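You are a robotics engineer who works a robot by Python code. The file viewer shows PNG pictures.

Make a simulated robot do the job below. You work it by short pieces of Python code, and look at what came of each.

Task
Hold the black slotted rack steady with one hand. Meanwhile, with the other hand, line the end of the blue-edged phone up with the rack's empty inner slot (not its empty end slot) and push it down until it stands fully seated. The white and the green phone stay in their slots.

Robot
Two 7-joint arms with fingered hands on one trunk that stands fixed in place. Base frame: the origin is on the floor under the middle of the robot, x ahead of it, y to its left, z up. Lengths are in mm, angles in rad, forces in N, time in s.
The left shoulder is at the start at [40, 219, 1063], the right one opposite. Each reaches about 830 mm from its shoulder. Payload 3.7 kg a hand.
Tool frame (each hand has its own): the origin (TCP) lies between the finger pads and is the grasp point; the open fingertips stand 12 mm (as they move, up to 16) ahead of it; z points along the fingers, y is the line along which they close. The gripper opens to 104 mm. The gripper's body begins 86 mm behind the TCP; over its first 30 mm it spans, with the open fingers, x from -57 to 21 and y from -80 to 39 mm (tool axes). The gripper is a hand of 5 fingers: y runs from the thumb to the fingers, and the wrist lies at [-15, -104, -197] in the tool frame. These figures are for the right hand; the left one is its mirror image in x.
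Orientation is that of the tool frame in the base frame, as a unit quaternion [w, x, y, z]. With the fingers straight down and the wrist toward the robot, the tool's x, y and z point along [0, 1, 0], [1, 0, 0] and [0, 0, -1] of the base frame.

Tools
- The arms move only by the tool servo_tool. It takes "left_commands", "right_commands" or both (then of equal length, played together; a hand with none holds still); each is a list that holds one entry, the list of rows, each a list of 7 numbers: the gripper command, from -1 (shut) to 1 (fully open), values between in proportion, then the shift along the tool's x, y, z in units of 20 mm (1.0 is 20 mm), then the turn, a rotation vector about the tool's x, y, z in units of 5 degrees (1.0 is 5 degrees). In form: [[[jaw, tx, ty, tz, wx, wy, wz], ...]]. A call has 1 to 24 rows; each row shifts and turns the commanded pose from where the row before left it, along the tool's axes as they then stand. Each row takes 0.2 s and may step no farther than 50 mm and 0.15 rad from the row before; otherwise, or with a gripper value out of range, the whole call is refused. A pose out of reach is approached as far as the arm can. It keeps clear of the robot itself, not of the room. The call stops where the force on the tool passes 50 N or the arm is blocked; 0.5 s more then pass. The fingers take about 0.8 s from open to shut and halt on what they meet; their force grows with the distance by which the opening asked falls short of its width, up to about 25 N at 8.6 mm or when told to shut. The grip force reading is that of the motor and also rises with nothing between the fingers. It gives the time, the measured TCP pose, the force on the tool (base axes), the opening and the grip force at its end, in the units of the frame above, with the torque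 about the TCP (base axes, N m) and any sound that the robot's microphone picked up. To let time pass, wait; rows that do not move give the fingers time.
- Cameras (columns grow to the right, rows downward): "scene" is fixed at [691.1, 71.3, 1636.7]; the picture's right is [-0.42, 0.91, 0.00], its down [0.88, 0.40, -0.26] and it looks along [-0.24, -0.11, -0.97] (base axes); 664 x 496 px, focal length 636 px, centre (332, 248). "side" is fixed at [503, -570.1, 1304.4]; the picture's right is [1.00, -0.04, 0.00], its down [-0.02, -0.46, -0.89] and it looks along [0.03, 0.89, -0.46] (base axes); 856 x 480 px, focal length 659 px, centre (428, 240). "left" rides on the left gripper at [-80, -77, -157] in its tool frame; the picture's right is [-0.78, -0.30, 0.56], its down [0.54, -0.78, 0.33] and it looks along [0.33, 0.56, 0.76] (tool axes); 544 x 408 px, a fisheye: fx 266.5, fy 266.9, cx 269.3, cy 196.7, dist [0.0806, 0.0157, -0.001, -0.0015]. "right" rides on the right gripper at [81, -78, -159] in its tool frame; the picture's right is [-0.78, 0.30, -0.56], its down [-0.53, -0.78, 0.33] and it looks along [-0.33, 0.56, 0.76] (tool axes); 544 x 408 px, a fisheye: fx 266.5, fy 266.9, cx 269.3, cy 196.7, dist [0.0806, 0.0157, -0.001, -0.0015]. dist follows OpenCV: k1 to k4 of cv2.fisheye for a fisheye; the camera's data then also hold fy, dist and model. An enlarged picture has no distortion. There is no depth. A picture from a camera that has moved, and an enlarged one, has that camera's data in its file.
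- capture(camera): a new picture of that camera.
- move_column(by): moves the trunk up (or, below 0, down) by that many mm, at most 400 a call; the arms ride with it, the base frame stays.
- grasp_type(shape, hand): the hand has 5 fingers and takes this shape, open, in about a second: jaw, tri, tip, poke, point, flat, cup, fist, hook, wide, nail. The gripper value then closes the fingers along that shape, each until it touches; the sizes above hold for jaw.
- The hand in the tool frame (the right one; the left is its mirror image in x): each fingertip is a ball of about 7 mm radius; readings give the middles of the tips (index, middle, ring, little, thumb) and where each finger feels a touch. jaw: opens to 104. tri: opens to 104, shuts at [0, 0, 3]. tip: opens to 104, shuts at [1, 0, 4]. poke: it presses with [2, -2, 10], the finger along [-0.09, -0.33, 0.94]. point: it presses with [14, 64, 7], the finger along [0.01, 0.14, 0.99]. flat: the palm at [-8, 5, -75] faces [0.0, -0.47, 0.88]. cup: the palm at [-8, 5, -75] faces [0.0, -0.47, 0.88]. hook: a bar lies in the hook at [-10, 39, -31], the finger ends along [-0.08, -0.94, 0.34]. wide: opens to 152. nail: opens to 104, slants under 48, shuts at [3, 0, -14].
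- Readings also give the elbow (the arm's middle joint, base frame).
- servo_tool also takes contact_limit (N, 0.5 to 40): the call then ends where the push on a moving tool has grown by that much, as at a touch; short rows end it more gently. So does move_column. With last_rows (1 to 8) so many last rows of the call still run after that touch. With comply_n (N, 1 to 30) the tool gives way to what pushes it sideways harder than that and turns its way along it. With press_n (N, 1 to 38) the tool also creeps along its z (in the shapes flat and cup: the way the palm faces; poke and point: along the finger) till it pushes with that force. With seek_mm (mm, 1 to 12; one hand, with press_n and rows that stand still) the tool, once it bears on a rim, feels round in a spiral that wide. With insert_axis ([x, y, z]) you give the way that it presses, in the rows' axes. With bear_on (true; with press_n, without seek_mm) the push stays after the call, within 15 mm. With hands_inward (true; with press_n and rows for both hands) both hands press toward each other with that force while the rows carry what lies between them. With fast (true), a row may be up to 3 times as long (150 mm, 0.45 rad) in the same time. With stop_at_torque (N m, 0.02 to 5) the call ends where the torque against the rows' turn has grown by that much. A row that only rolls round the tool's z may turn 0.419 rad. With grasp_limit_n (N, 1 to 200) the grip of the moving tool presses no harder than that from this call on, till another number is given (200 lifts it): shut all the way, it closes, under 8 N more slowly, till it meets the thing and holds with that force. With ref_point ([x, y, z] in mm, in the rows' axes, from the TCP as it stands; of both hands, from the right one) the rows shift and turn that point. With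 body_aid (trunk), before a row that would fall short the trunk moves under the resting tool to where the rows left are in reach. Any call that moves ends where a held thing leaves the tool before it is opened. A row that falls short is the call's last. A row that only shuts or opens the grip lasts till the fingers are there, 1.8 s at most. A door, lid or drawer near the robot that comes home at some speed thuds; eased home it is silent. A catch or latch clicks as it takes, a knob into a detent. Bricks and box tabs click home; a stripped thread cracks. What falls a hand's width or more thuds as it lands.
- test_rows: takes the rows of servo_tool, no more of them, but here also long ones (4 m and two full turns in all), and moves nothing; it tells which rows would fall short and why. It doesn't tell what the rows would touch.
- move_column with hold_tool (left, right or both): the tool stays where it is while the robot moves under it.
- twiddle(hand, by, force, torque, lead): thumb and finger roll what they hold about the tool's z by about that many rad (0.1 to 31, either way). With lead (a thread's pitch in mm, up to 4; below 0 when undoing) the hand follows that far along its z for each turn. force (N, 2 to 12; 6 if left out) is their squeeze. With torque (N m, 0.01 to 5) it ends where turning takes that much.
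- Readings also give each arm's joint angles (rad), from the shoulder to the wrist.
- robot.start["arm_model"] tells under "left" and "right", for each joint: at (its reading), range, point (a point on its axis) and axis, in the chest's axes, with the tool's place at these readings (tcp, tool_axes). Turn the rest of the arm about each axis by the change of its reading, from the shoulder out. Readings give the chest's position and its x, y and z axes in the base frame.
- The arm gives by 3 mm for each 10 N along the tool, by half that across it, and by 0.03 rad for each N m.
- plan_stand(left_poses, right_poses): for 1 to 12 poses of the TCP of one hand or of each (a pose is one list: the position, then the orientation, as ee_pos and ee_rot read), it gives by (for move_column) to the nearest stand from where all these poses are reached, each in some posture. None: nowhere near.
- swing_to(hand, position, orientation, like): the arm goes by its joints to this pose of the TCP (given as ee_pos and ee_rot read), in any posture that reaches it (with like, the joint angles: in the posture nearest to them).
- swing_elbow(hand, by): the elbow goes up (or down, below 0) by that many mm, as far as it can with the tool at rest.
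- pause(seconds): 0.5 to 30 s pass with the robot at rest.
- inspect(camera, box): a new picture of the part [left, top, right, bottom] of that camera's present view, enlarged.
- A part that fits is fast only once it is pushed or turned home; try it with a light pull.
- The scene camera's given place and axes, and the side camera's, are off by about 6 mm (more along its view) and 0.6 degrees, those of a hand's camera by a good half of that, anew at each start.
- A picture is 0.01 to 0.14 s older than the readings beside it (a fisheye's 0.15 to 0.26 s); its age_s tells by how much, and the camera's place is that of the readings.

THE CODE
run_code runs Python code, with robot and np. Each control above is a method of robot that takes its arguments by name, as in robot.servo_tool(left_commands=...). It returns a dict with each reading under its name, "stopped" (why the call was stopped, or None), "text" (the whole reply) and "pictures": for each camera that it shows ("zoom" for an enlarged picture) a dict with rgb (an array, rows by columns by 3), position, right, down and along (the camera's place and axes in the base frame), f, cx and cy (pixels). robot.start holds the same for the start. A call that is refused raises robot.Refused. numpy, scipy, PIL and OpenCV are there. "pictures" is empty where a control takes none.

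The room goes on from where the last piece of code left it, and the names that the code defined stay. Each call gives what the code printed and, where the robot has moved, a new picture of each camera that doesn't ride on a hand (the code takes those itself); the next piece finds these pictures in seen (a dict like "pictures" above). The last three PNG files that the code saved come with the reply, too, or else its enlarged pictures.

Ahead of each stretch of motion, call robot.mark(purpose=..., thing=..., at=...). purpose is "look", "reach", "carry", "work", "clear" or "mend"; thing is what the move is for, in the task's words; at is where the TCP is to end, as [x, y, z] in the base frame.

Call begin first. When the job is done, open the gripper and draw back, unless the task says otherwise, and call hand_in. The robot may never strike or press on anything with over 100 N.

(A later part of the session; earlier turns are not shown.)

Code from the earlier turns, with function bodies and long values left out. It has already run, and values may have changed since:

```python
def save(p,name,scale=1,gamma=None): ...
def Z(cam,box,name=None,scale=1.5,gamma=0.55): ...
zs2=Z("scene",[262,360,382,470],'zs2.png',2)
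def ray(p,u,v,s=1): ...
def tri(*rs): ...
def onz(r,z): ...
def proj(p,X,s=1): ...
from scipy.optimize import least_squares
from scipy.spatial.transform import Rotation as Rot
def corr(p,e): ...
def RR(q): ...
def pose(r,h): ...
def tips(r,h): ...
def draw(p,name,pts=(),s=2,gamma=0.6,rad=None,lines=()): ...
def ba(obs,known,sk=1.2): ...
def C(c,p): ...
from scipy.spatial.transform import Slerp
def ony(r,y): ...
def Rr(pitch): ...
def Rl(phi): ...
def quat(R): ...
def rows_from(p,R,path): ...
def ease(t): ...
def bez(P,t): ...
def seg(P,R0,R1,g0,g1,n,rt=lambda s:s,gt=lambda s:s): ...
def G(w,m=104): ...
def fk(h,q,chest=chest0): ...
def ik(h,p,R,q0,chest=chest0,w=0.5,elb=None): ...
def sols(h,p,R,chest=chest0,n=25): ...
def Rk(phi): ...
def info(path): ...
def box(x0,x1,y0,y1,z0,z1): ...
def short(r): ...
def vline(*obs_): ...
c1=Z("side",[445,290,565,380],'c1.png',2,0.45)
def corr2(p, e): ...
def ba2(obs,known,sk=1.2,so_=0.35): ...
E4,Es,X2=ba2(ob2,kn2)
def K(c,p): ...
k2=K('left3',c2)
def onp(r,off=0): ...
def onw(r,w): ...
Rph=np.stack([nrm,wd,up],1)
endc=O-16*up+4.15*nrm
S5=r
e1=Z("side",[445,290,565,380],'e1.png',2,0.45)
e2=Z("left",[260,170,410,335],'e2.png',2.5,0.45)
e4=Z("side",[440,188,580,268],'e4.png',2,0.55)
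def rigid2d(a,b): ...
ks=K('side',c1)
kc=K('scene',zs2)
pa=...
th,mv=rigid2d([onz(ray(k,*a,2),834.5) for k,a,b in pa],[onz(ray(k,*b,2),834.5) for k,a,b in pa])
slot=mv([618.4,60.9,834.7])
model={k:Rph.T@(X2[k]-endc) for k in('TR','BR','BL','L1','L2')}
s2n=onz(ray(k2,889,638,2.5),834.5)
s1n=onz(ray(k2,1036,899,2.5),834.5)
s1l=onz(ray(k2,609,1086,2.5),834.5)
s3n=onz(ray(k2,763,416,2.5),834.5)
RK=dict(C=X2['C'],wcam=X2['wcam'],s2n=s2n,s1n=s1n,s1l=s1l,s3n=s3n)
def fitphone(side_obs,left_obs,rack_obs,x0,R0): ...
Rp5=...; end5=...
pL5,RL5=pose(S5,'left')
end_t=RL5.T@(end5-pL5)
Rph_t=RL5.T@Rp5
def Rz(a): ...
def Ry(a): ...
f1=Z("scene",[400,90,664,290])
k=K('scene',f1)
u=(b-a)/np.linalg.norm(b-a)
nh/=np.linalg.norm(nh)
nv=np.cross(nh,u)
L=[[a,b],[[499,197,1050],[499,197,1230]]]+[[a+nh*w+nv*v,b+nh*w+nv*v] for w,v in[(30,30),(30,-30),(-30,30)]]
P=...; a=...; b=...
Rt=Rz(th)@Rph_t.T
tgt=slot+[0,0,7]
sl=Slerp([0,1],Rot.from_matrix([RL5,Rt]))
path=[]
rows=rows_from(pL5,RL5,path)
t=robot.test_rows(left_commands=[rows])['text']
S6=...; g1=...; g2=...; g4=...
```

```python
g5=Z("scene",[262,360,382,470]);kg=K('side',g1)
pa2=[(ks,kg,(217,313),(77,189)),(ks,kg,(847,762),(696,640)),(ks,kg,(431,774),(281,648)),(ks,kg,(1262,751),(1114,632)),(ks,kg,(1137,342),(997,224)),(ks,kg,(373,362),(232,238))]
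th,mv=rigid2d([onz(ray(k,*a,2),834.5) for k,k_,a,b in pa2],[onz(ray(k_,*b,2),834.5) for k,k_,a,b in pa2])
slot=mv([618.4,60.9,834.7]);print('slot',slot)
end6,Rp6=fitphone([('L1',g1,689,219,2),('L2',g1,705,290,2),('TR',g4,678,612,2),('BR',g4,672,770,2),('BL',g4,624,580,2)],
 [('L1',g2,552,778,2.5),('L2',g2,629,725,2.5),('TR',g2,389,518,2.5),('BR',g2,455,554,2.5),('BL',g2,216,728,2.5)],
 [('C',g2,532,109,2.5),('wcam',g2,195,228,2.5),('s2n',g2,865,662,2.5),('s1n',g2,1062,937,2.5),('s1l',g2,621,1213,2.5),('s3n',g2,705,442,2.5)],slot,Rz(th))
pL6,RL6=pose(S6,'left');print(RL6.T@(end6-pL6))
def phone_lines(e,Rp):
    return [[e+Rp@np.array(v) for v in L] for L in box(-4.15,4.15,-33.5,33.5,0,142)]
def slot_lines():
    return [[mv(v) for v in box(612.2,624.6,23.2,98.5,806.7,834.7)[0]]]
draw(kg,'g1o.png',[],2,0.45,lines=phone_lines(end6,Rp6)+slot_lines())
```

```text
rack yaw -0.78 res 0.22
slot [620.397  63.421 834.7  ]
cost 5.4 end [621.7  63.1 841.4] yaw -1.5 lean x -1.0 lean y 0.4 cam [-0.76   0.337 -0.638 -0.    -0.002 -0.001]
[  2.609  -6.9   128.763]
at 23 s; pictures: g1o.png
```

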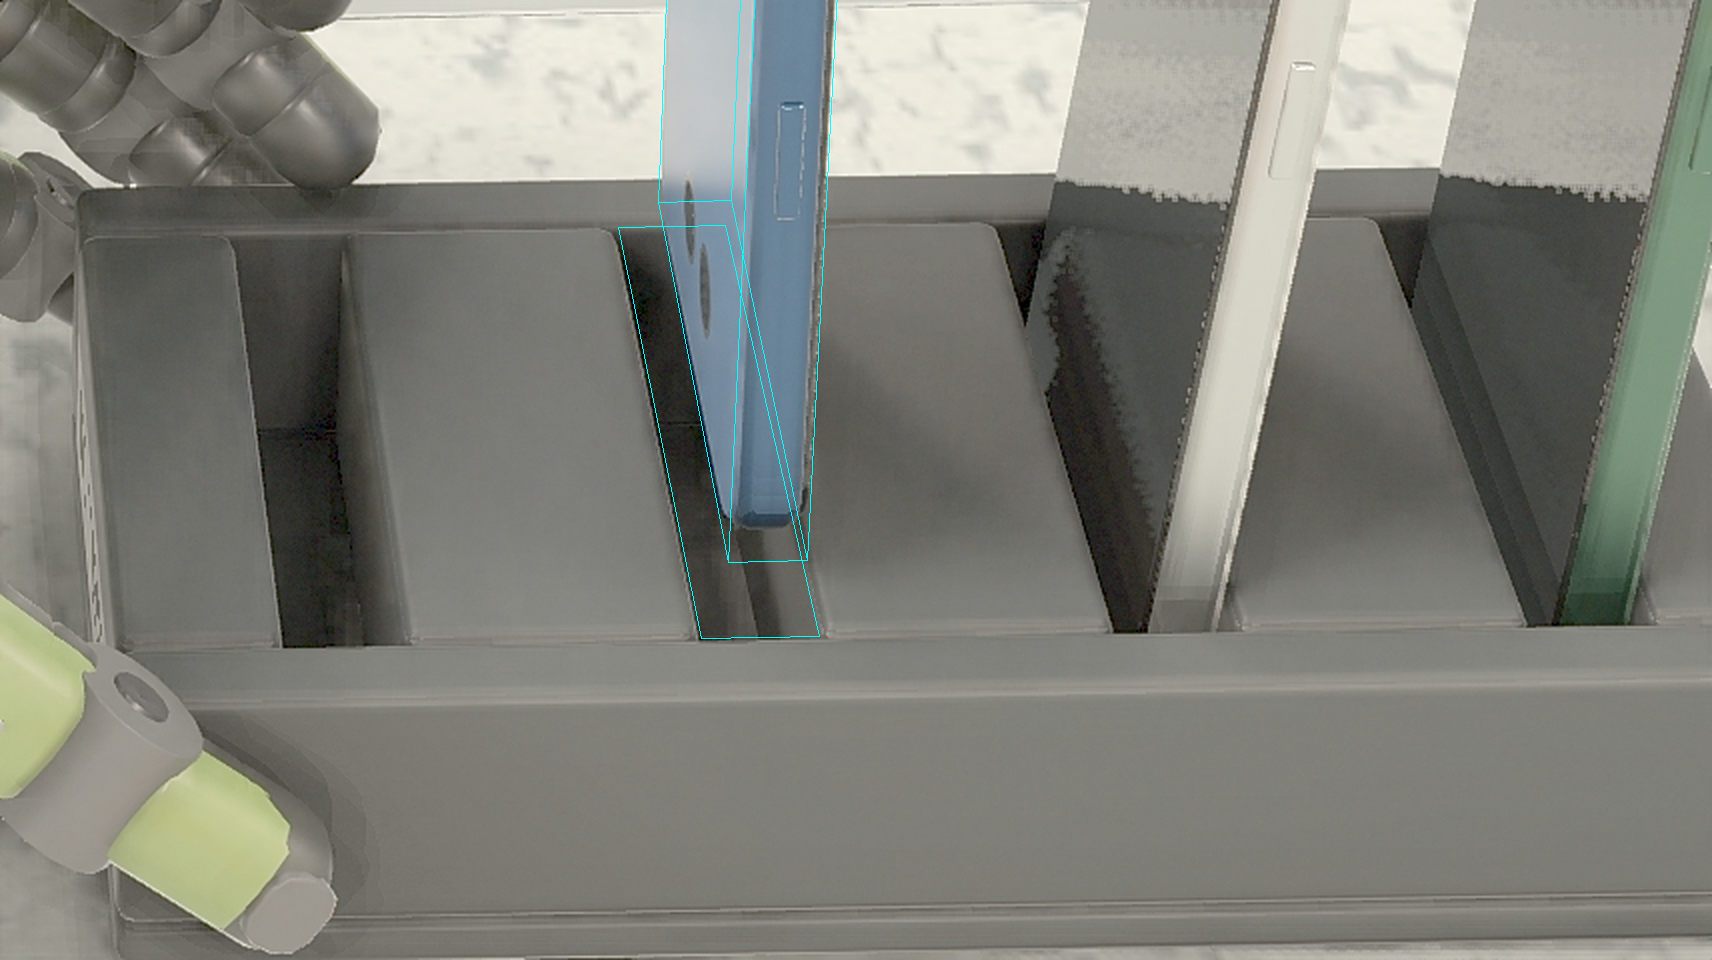

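```python
end_t=RL6.T@(end6-pL6);Rph_t=RL6.T@Rp6
Rt=Rz(th)@Ry(np.radians(-0.3))@Rph_t.T
path=[]
sl=Slerp([0,1],Rot.from_matrix([RL6,Rt]))
for dz,f in[(1.5,.6),(3.5,1),(6.5,1),(10.5,1),(15,1),(19.5,1),(24,1),(28,1),(31,1),(33,1),(34.5,1),(36,1),(37.2,1),(38.4,1),(39.5,1)]:
    Rq=sl(f).as_matrix();e_=end6+f*np.array([slot[0]-0.3-end6[0],slot[1]-end6[1],0])-[0,0,dz]
    path.append((e_-Rq@end_t,Rq,-1))
rows=rows_from(pL6,RL6,path);print(path[1][0],path[-1][0])
robot.mark(purpose="work",thing="blue-edged phone into the rack's empty inner slot",at=[float(x) for x in path[-5][0].round(1)])
r=robot.servo_tool(left_commands=[rows],contact_limit=6);print(r['text']);S7=r
p7,R7=pose(r,'left');print('end by hand pose',p7+R7@end_t)
i1=Z("side",[440,215,640,400],'i1.png',2,0.5)
i2=Z("left",[260,170,410,335],'i2.png',2.5,0.45)
```

```text
[619.768  61.65  966.906] [619.768  61.65  930.906]
time_s: 26.2
left_ee_pos: [619.6, 60.9, 934.3]
left_ee_rot: [0.024, 0.754, 0.657, 0.016]
left_ft_force: [0.5, -0.4, 2.7]
left_ft_torque: [-0.02, 0.02, -0.02]
left_grip_width: 2.3
left_finger_force: 24.8
left_shape: jaw
left_fingertips: [[-7.4, 9.3, 3.4], [10.2, 7.8, 4.1], [27.5, 5.9, -0.1], [43.3, 5.6, -12.0], [-1.0, -9.0, 3.4]]
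left_touch: [[-7.4, 4.6, 4.0], [9.3, 2.3, 3.2], [26.1, 0.8, 0.5], -, [-0.5, -3.5, 2.7]]
left_joint angles: [1.426, 0.363, -1.136, 1.435, 0.855, -1.442, 0.808]
left_elbow: [338.1, 314.8, 1028.0]
right_ee_pos: [562.2, 60.8, 821.5]
right_ee_rot: [0.425, 0.0, 0.905, 0.002]
right_ft_force: [-1.1, 1.1, 0.1]
right_ft_torque: [0.01, -0.05, -0.12]
right_grip_width: 90.6
right_finger_force: 16.4
right_shape: wide
right_fingertips: [[6.7, 55.7, 4.0], [-10.9, 55.1, 3.0], [-28.1, 48.3, 1.4], [-41.4, 49.5, -14.7], [-0.1, -51.5, 3.3]]
right_touch: [[5.7, 51.0, -7.8], [-10.4, 49.3, 3.7], -, -, [-0.6, -45.1, -15.9]]
right_joint angles: [1.609, 0.342, -1.955, 1.716, -2.747, 0.555, -2.822]
right_elbow: [347.9, -309.0, 1068.7]
left joints allow a turn about the tool's z of: [1.571, -1.571]
trunk travel left (down, up): [-300.0, 171.0]
chest position: [2.2, 0.7, 1063.6]
chest axes: [[1.0, 0.0001, -0.0021], [-0.0001, 1.0, -0.0003], [0.0021, 0.0003, 1.0]]
end by hand pose [620.293  62.475 805.338]
at 26 s; pictures: scene, side, i1.png, i2.png
```

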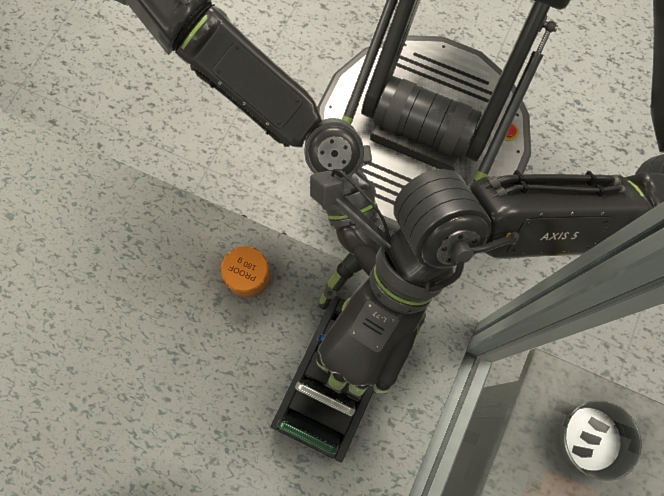

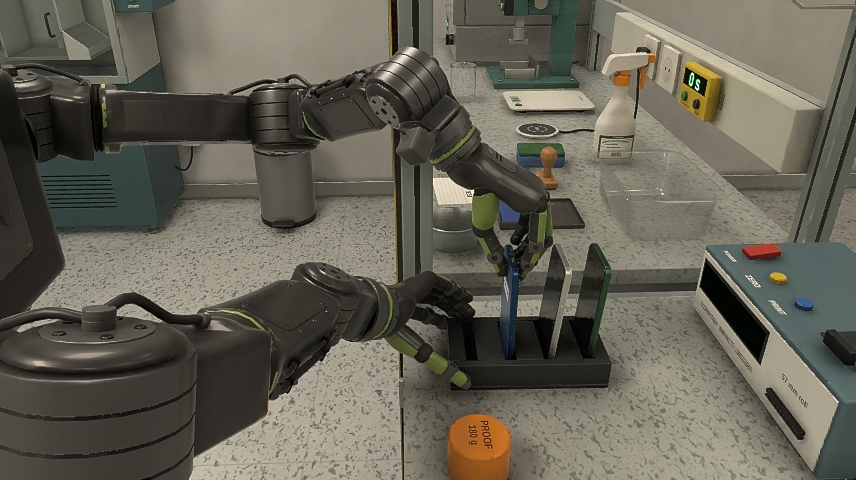

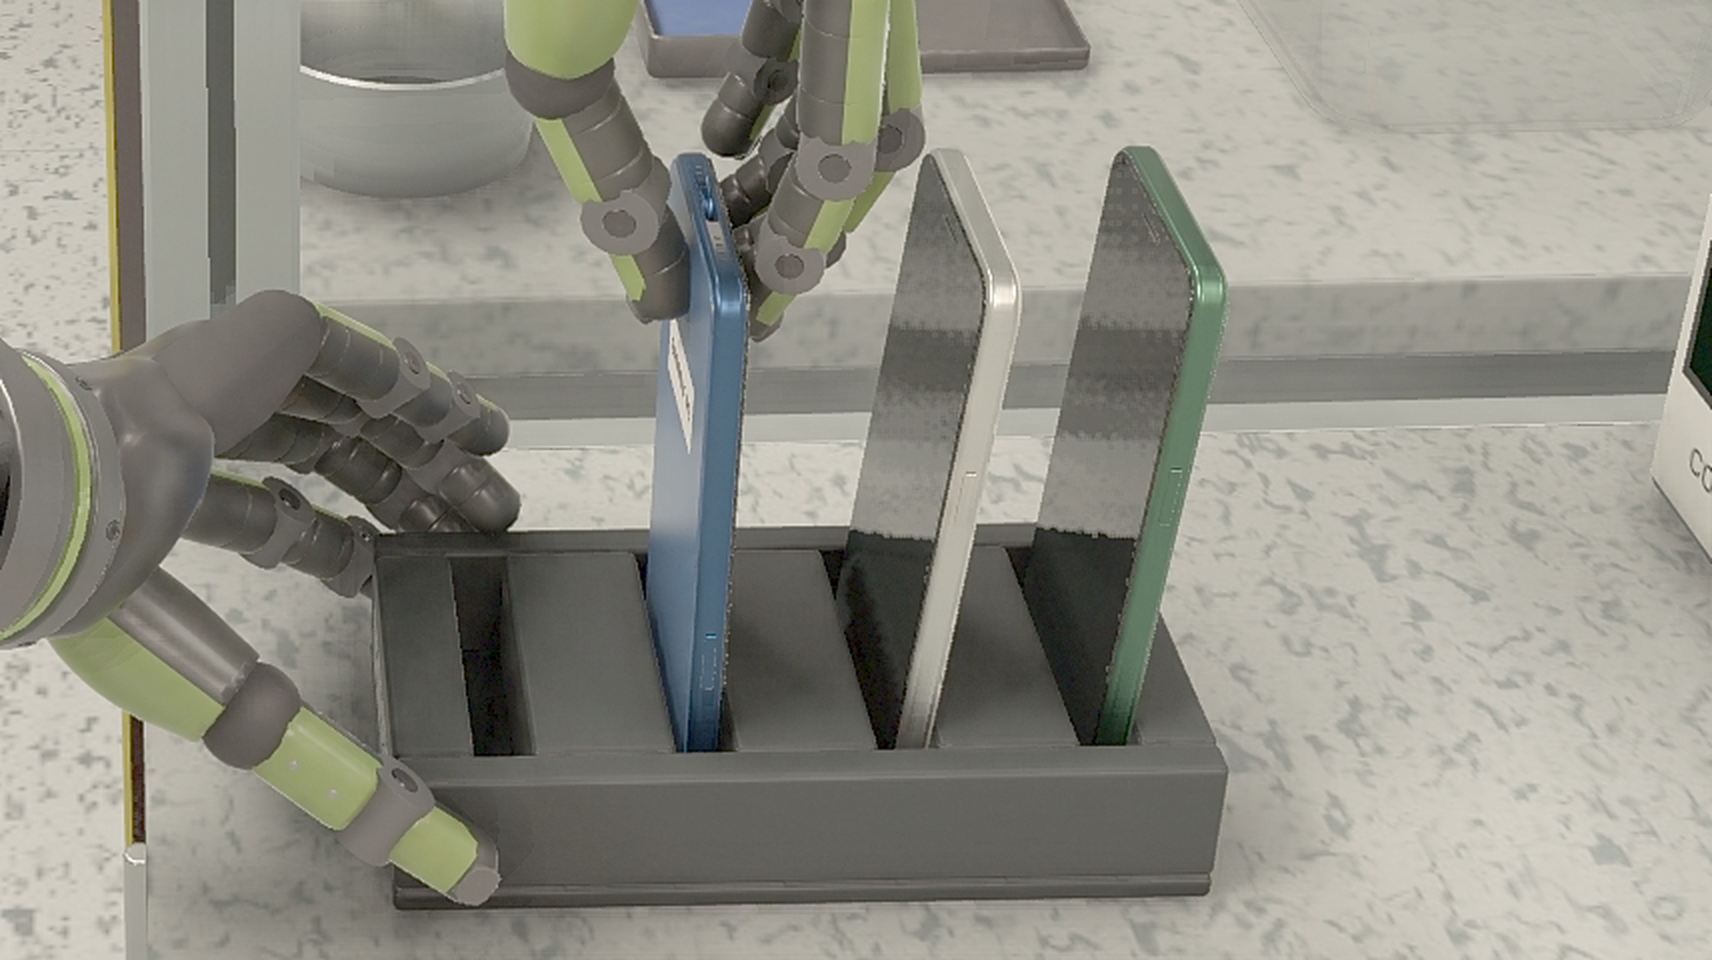

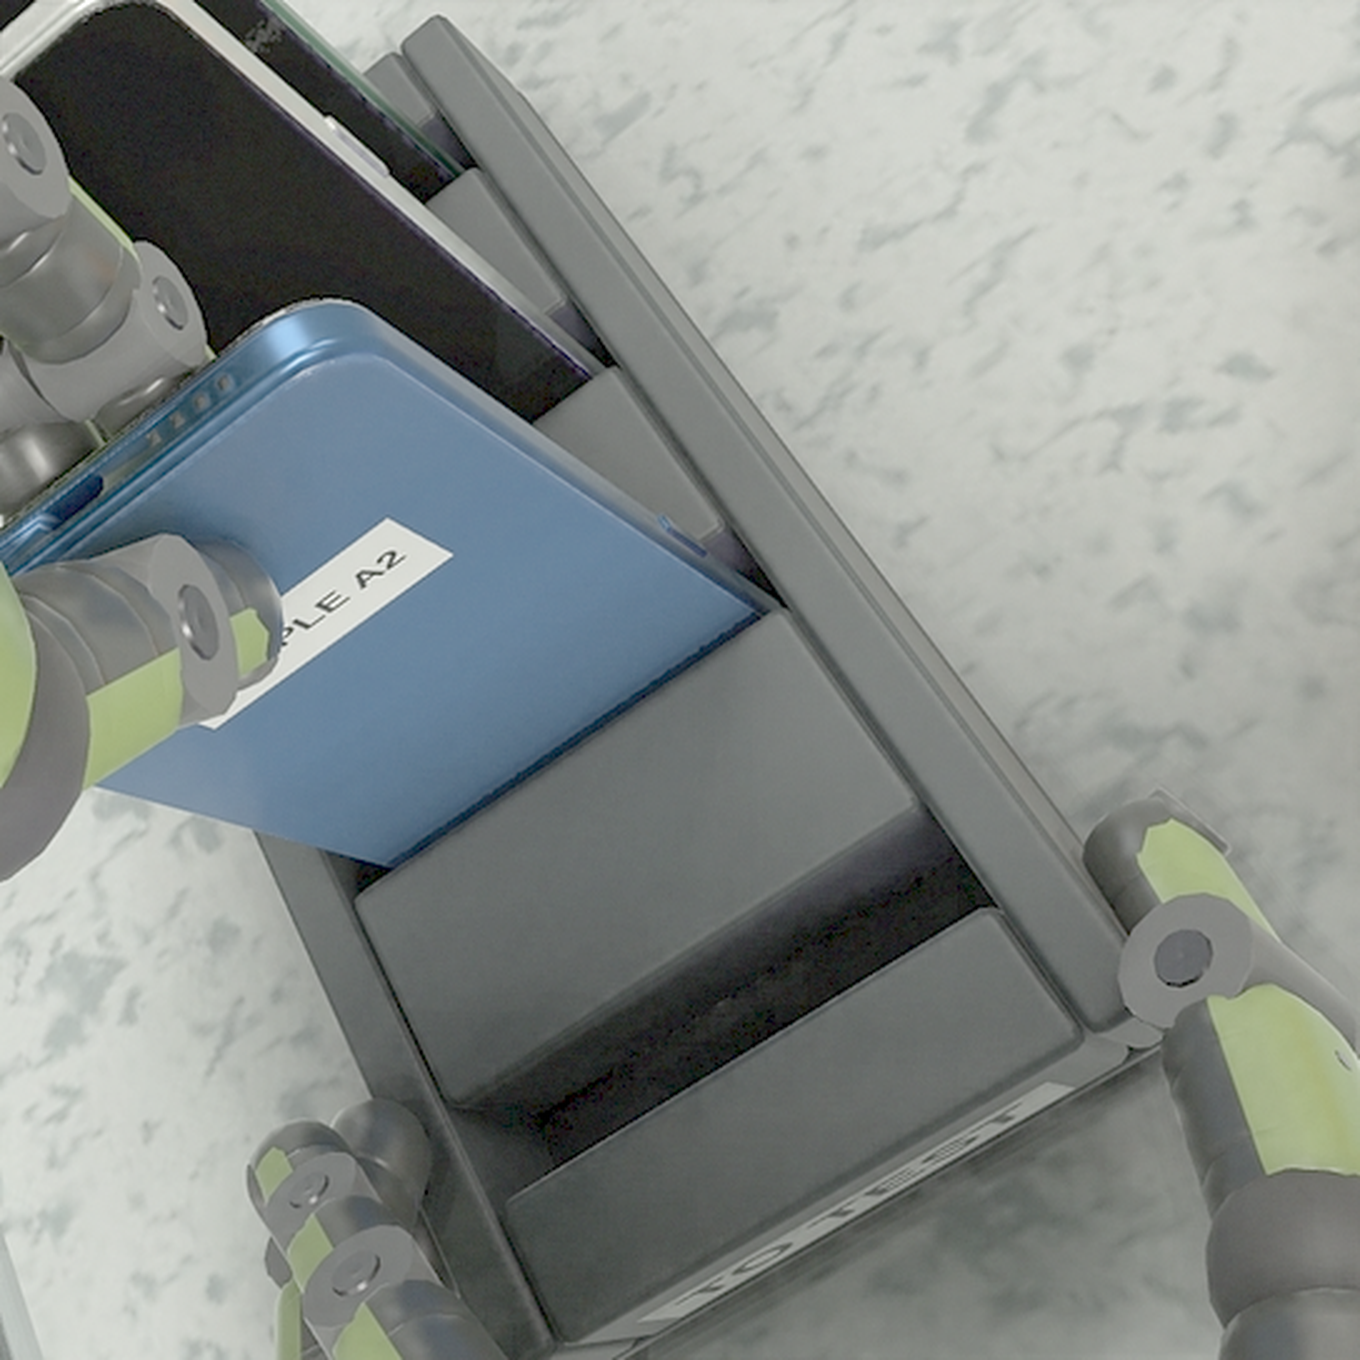

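```python
print(S7['stopped'])
p,R=pose(r,'left')
path=[(p,R,G(19))]
for d,w in[([0,0,4],19),([0,0,13],19),([0,0,25],19),([-1,0,39],22),([-6,0,53],28),([-18,1,66],36),([-36,2,76],45),([-58,4,83],54),([-79,6,87],62),([-94,7,89],68),([-100,8,90],70)]:
    path.append((p+d,R,G(w)))
rows=rows_from(p,R,path);rows[0][1:]=[0]*6
t=robot.test_rows(left_commands=[rows])['text'];print(t)
if t.startswith('every'):
    robot.mark(purpose="clear",thing="blue-edged phone",at=[float(x) for x in path[-1][0].round(0)])
    r=robot.servo_tool(left_commands=[rows]);print(r['stopped'],r['text'])
    j1=Z("side",[440,215,640,400],'j1.png',2,0.5)
    j2=Z("scene",[255,275,425,470],'j2.png',2,0.5)
```

```text
None
every row is in reach
left fingertips at the last pose, as now bent (base frame): [[527.0, 60.0, 1018.0], [529.0, 77.0, 1018.0], [529.0, 94.0, 1021.0], [530.0, 110.0, 1033.0], [510.0, 69.0, 1018.0]]
None time_s: 30.8
left_ee_pos: [518.7, 67.9, 1019.8]
left_ee_rot: [0.021, 0.753, 0.657, 0.015]
left_ft_force: [-0.3, 0.4, -0.1]
left_ft_torque: [0.02, -0.04, -0.04]
left_grip_width: 67.5
left_finger_force: 0.0
left_shape: jaw
left_fingertips: [[-6.5, 41.5, 3.6], [11.4, 41.8, 4.0], [28.2, 41.5, 0.7], [41.9, 43.8, -13.2], [0.0, -42.5, 3.0]]
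left_joint angles: [1.538, 0.452, -1.026, 1.796, 1.004, -1.759, 0.984]
left_elbow: [331.5, 342.4, 1067.3]
right_ee_pos: [562.6, 62.0, 822.6]
right_ee_rot: [0.424, 0.0, 0.906, 0.003]
right_ft_force: [-1.2, 2.0, 0.9]
right_ft_torque: [0.11, -0.03, -0.07]
right_grip_width: 90.0
right_finger_force: 14.6
right_shape: wide
right_fingertips: [[6.7, 55.7, 4.0], [-10.9, 54.6, 3.9], [-28.1, 48.3, 1.4], [-41.4, 49.5, -14.7], [-0.1, -51.5, 3.3]]
right_touch: [[6.7, 50.1, -7.4], [-10.4, 50.0, 4.5], -, -, [-0.8, -46.5, -16.1]]
right_joint angles: [1.602, 0.342, -1.953, 1.712, -2.754, 0.552, -2.82]
right_elbow: [347.9, -309.0, 1068.7]
left joints allow a turn about the tool's z of: [2.269, -2.094]
trunk travel left (down, up): [-301.0, 170.0]
chest position: [2.3, -0.1, 1065.4]
chest axes: [[1.0, 0.0, -0.0022], [0.0, 1.0, -0.0005], [0.0022, 0.0005, 1.0]]
at 31 s; pictures: scene, side, j1.png, j2.png
```

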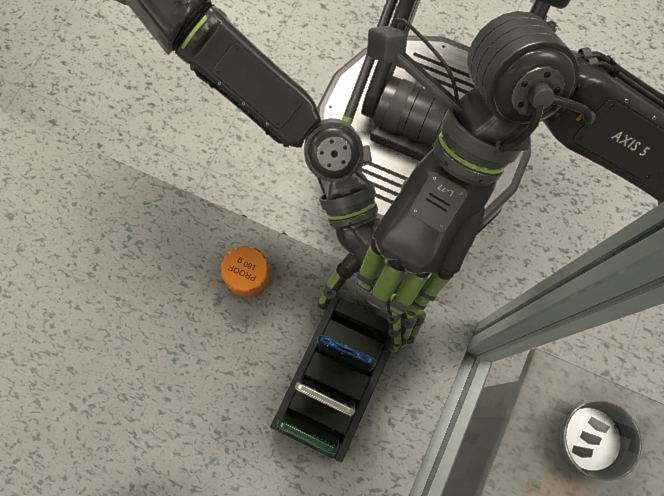

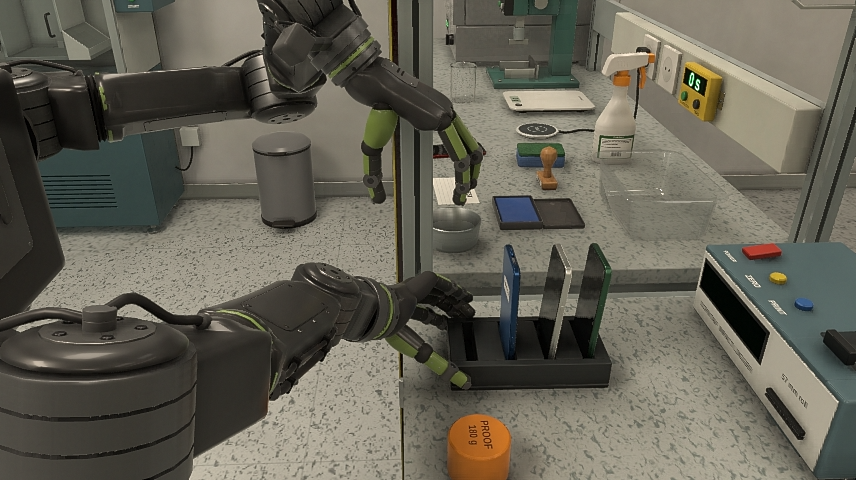

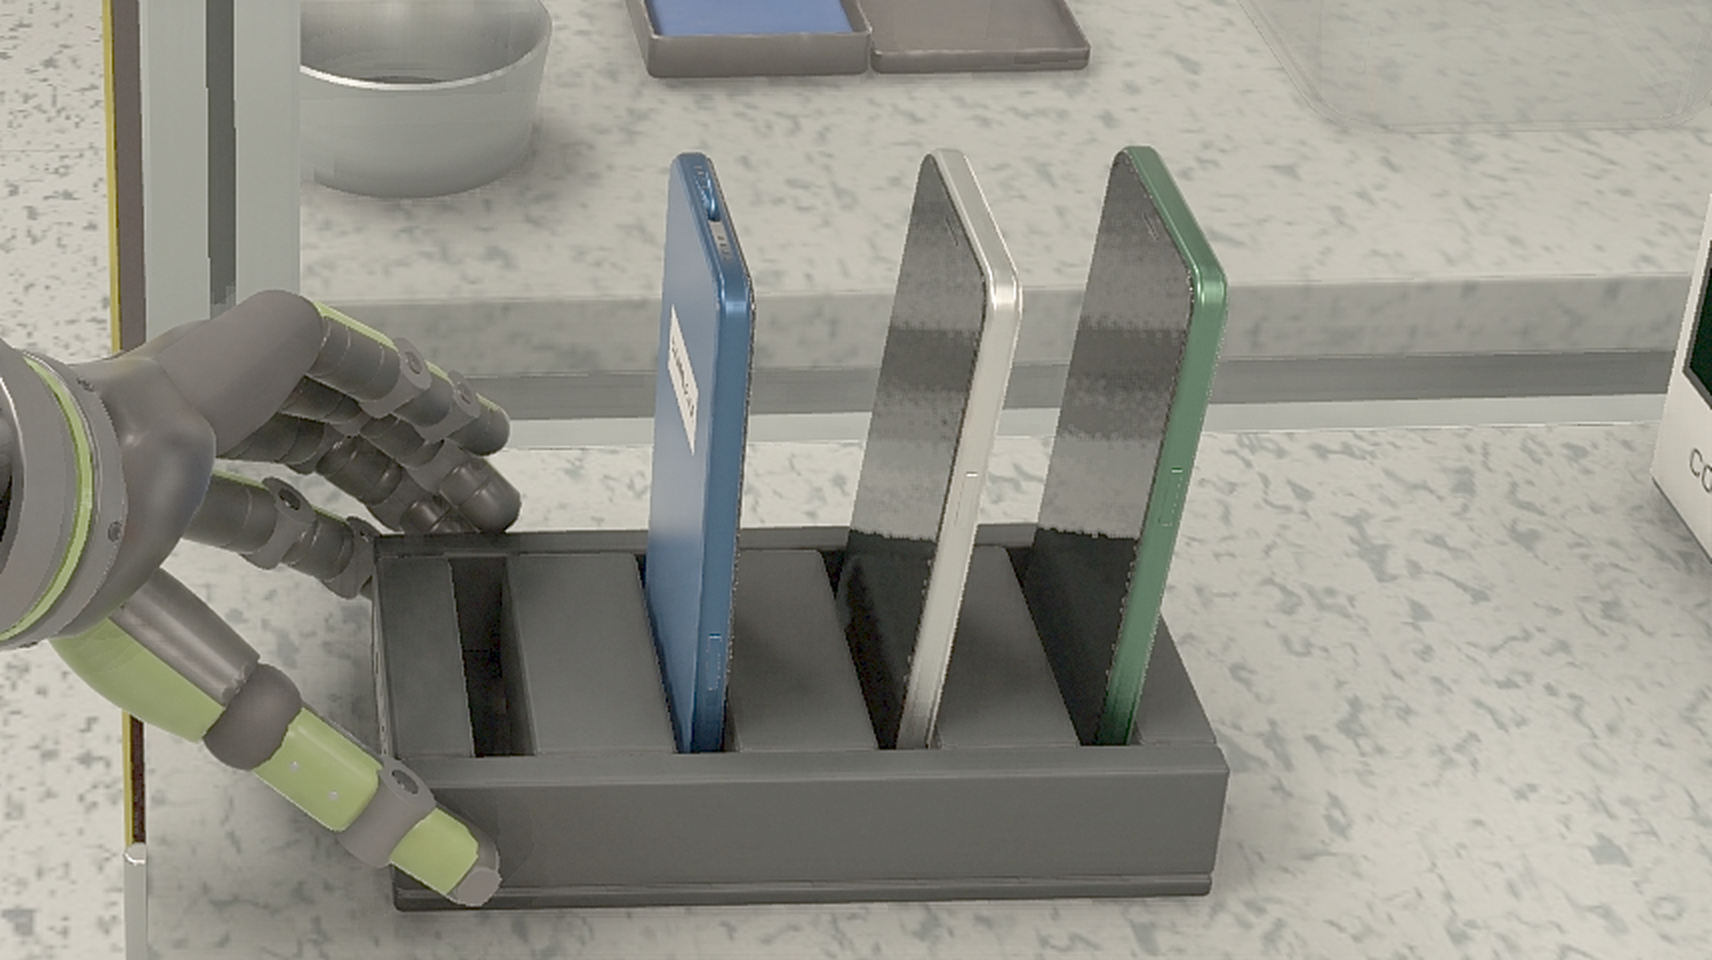

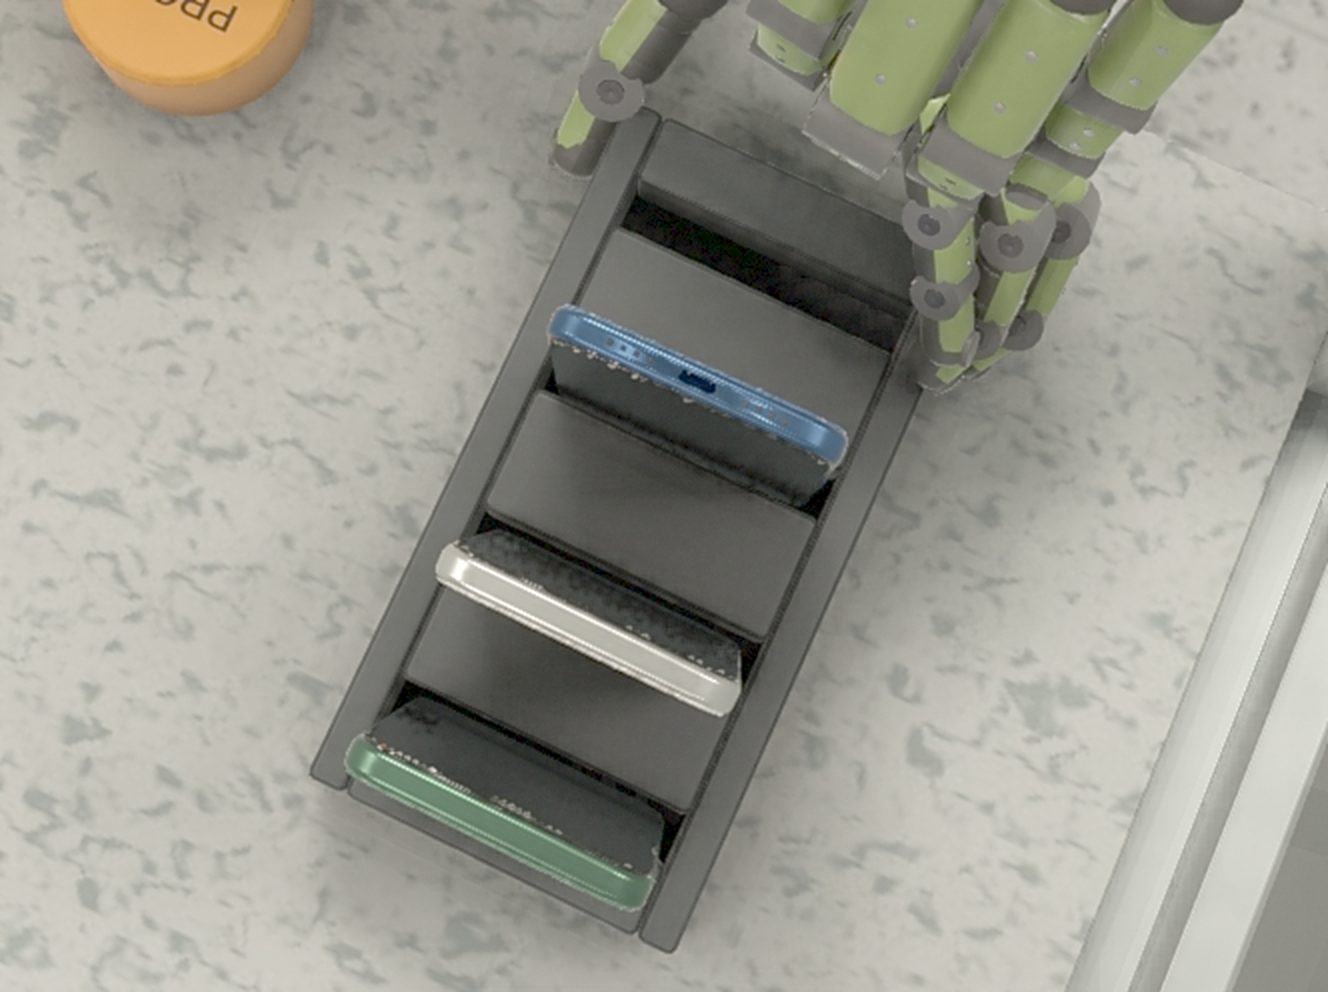

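```python
p,R=pose(r,'right')
path=[(p,R,G(124,152))]*3+seg([p,p+[-35,0,27],p+[-90,-8,42]],R,R,G(124,152),G(130,152),8)
rowsR=rows_from(p,R,path)
for i in range(3): rowsR[i][1:]=[0]*6
rowsL=[[float(G(70)+(1-G(70))*min(1,(i+1)/8)),0,0,0,0,0,0] for i in range(len(rowsR))]
t=robot.test_rows(right_commands=[rowsR])['text'];print(t)
if t.startswith('every'):
    robot.mark(purpose="clear",thing="black slotted rack",at=[float(x) for x in path[-1][0].round(0)])
    r=robot.servo_tool(right_commands=[rowsR],left_commands=[rowsL]);print(r['stopped'],r['text'])
    j1=Z("side",[440,215,640,400],'j1.png',2,0.5)
    j2=Z("scene",[255,275,425,470],'j2.png',2,0.5)
```

```text
every row is in reach
right fingertips at the last pose, as now bent (base frame): [[471.0, 107.0, 858.0], [483.0, 107.0, 870.0], [491.0, 100.0, 885.0], [488.0, 101.0, 906.0], [475.0, 0.0, 862.0]]
None time_s: 34.8
left_ee_pos: [518.7, 67.6, 1020.0]
left_ee_rot: [0.021, 0.753, 0.657, 0.015]
left_ft_force: [0.2, 0.3, 0.3]
left_ft_torque: [0.01, 0.02, 0.0]
left_grip_width: 97.7
left_finger_force: 0.1
left_shape: jaw
left_fingertips: [[-6.1, 58.9, 3.2], [11.8, 58.7, 4.1], [27.0, 60.7, 0.1], [42.7, 57.4, -18.9], [0.0, -59.5, 1.5]]
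left_joint angles: [1.536, 0.452, -1.026, 1.796, 1.004, -1.759, 0.983]
left_elbow: [331.5, 342.4, 1067.3]
right_ee_pos: [472.4, 52.5, 865.6]
right_ee_rot: [0.424, -0.001, 0.906, 0.002]
right_ft_force: [0.0, 0.8, -0.8]
right_ft_torque: [0.01, 0.01, -0.03]
right_grip_width: 130.2
right_finger_force: 0.0
right_shape: wide
right_fingertips: [[5.8, 71.2, -4.4], [-11.0, 72.3, -4.8], [-26.7, 71.8, -8.7], [-43.1, 68.6, -28.6], [-0.2, -72.5, -5.8]]
right_joint angles: [1.679, 0.426, -1.908, 2.1, -2.754, 0.834, -2.744]
right_elbow: [334.4, -331.8, 1093.7]
left joints allow a turn about the tool's z of: [2.269, -2.094]
right joints allow a turn about the tool's z of: [0.175, -0.698]
trunk travel left (down, up): [-301.0, 170.0]
chest position: [2.0, -0.4, 1065.4]
chest axes: [[1.0, 0.0, -0.002], [0.0, 1.0, -0.0002], [0.002, 0.0002, 1.0]]
at 37 s; pictures: scene, side, j1.png, j2.png
```

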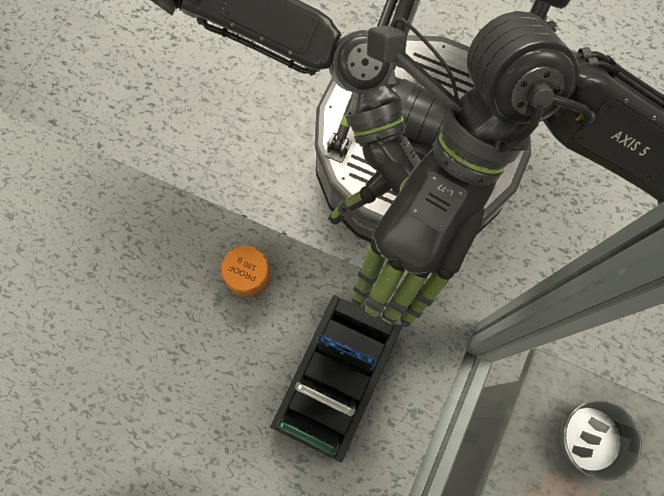

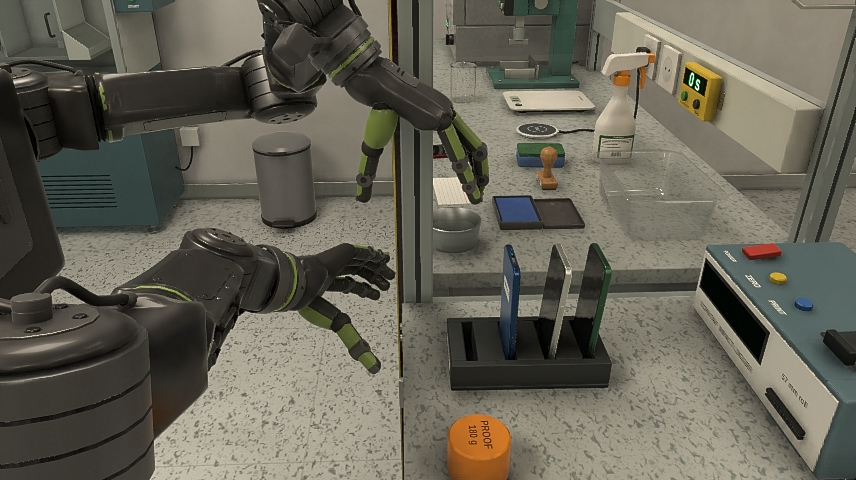

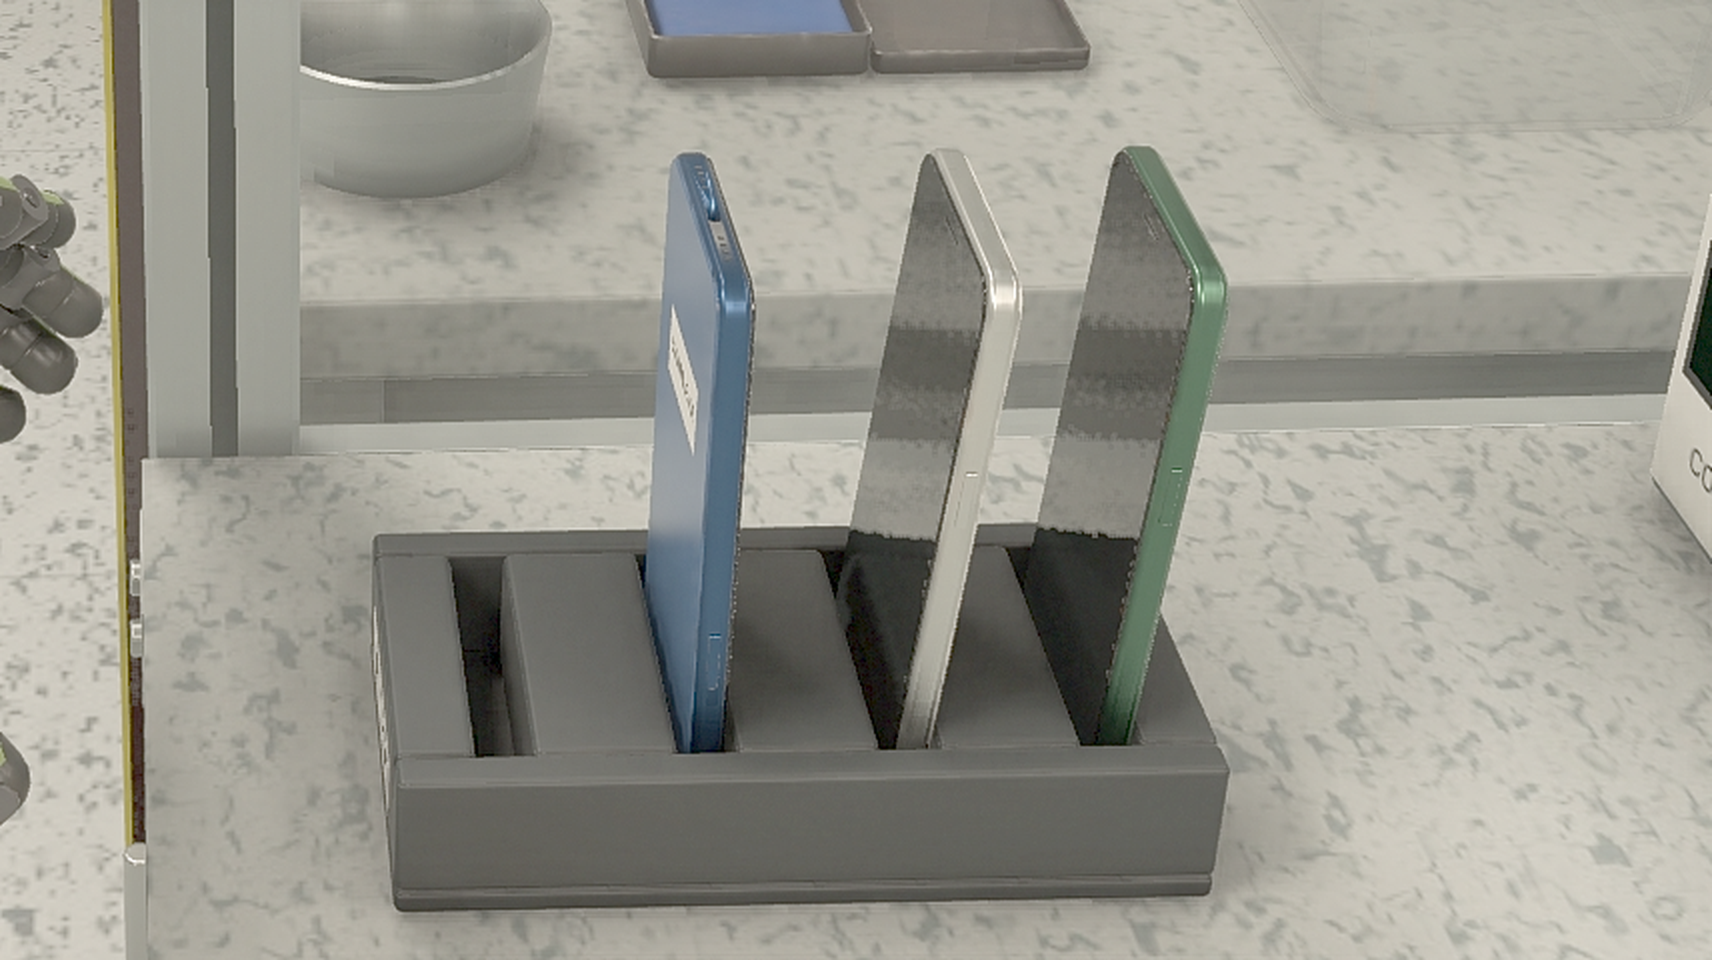

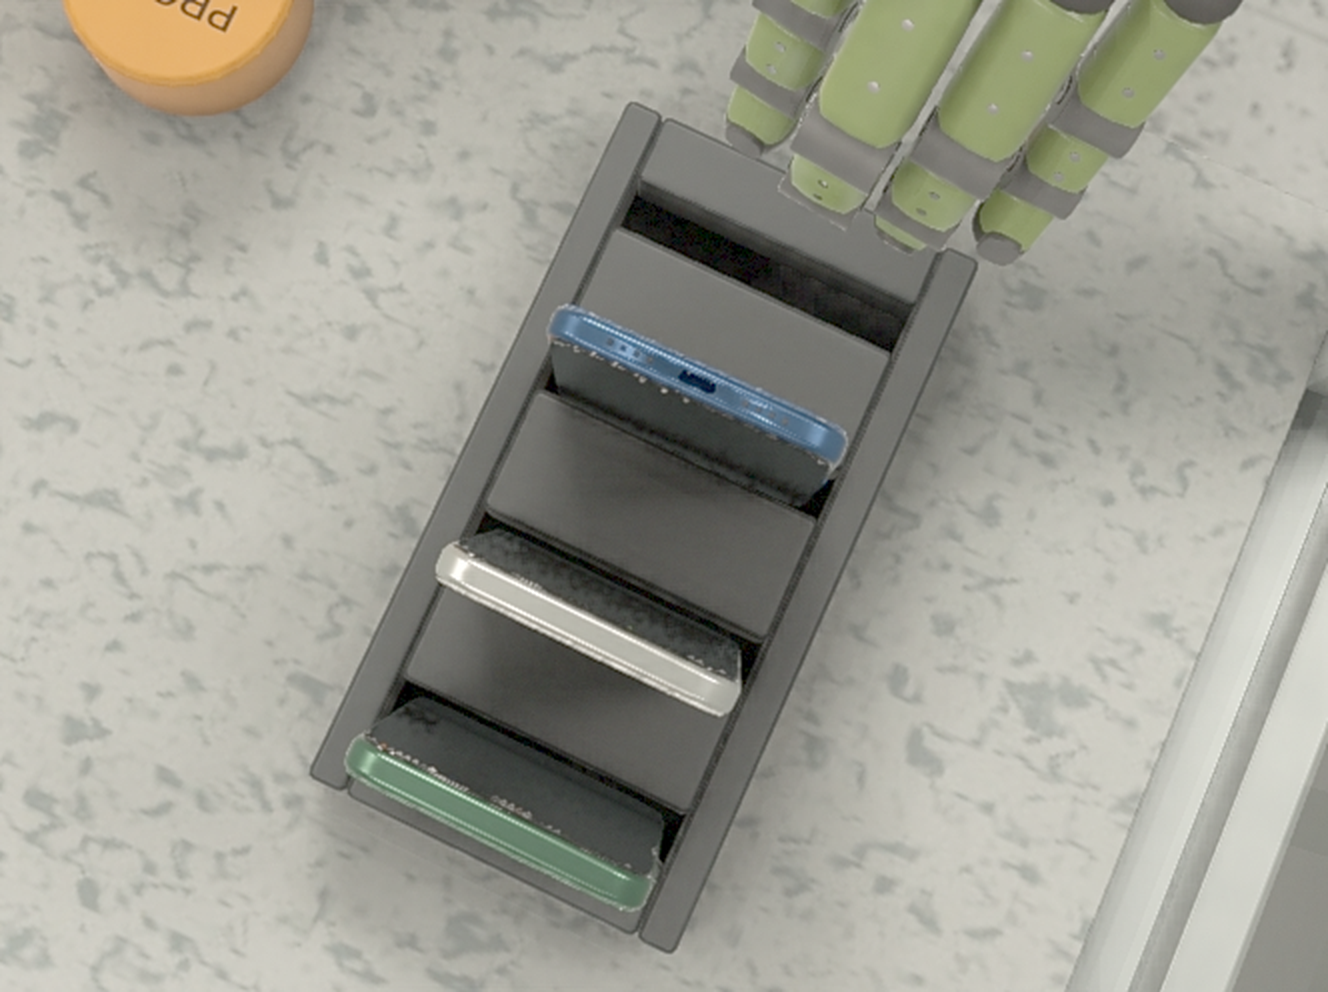

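```python
a=K('side',j1);b=K('scene',j2)
print('blue',tri(ray(a,711,207,2),ray(b,698,380,2)))
print('white',tri(ray(a,971,205,2),ray(b,587,622,2)))
print('green',tri(ray(a,1173,202,2),ray(b,497,818,2)))
```

```text
blue (array([619.6,  61.9, 949.5]), [0.0, 0.0])
white (array([674.3,  61.3, 949.2]), [0.4, 0.4])
green (array([716.9,  60.7, 949.3]), [0.5, 0.5])
at 37 s; pictures: none, as the robot has not moved
```

Request:
hand_in()

```text
Handed in.
```

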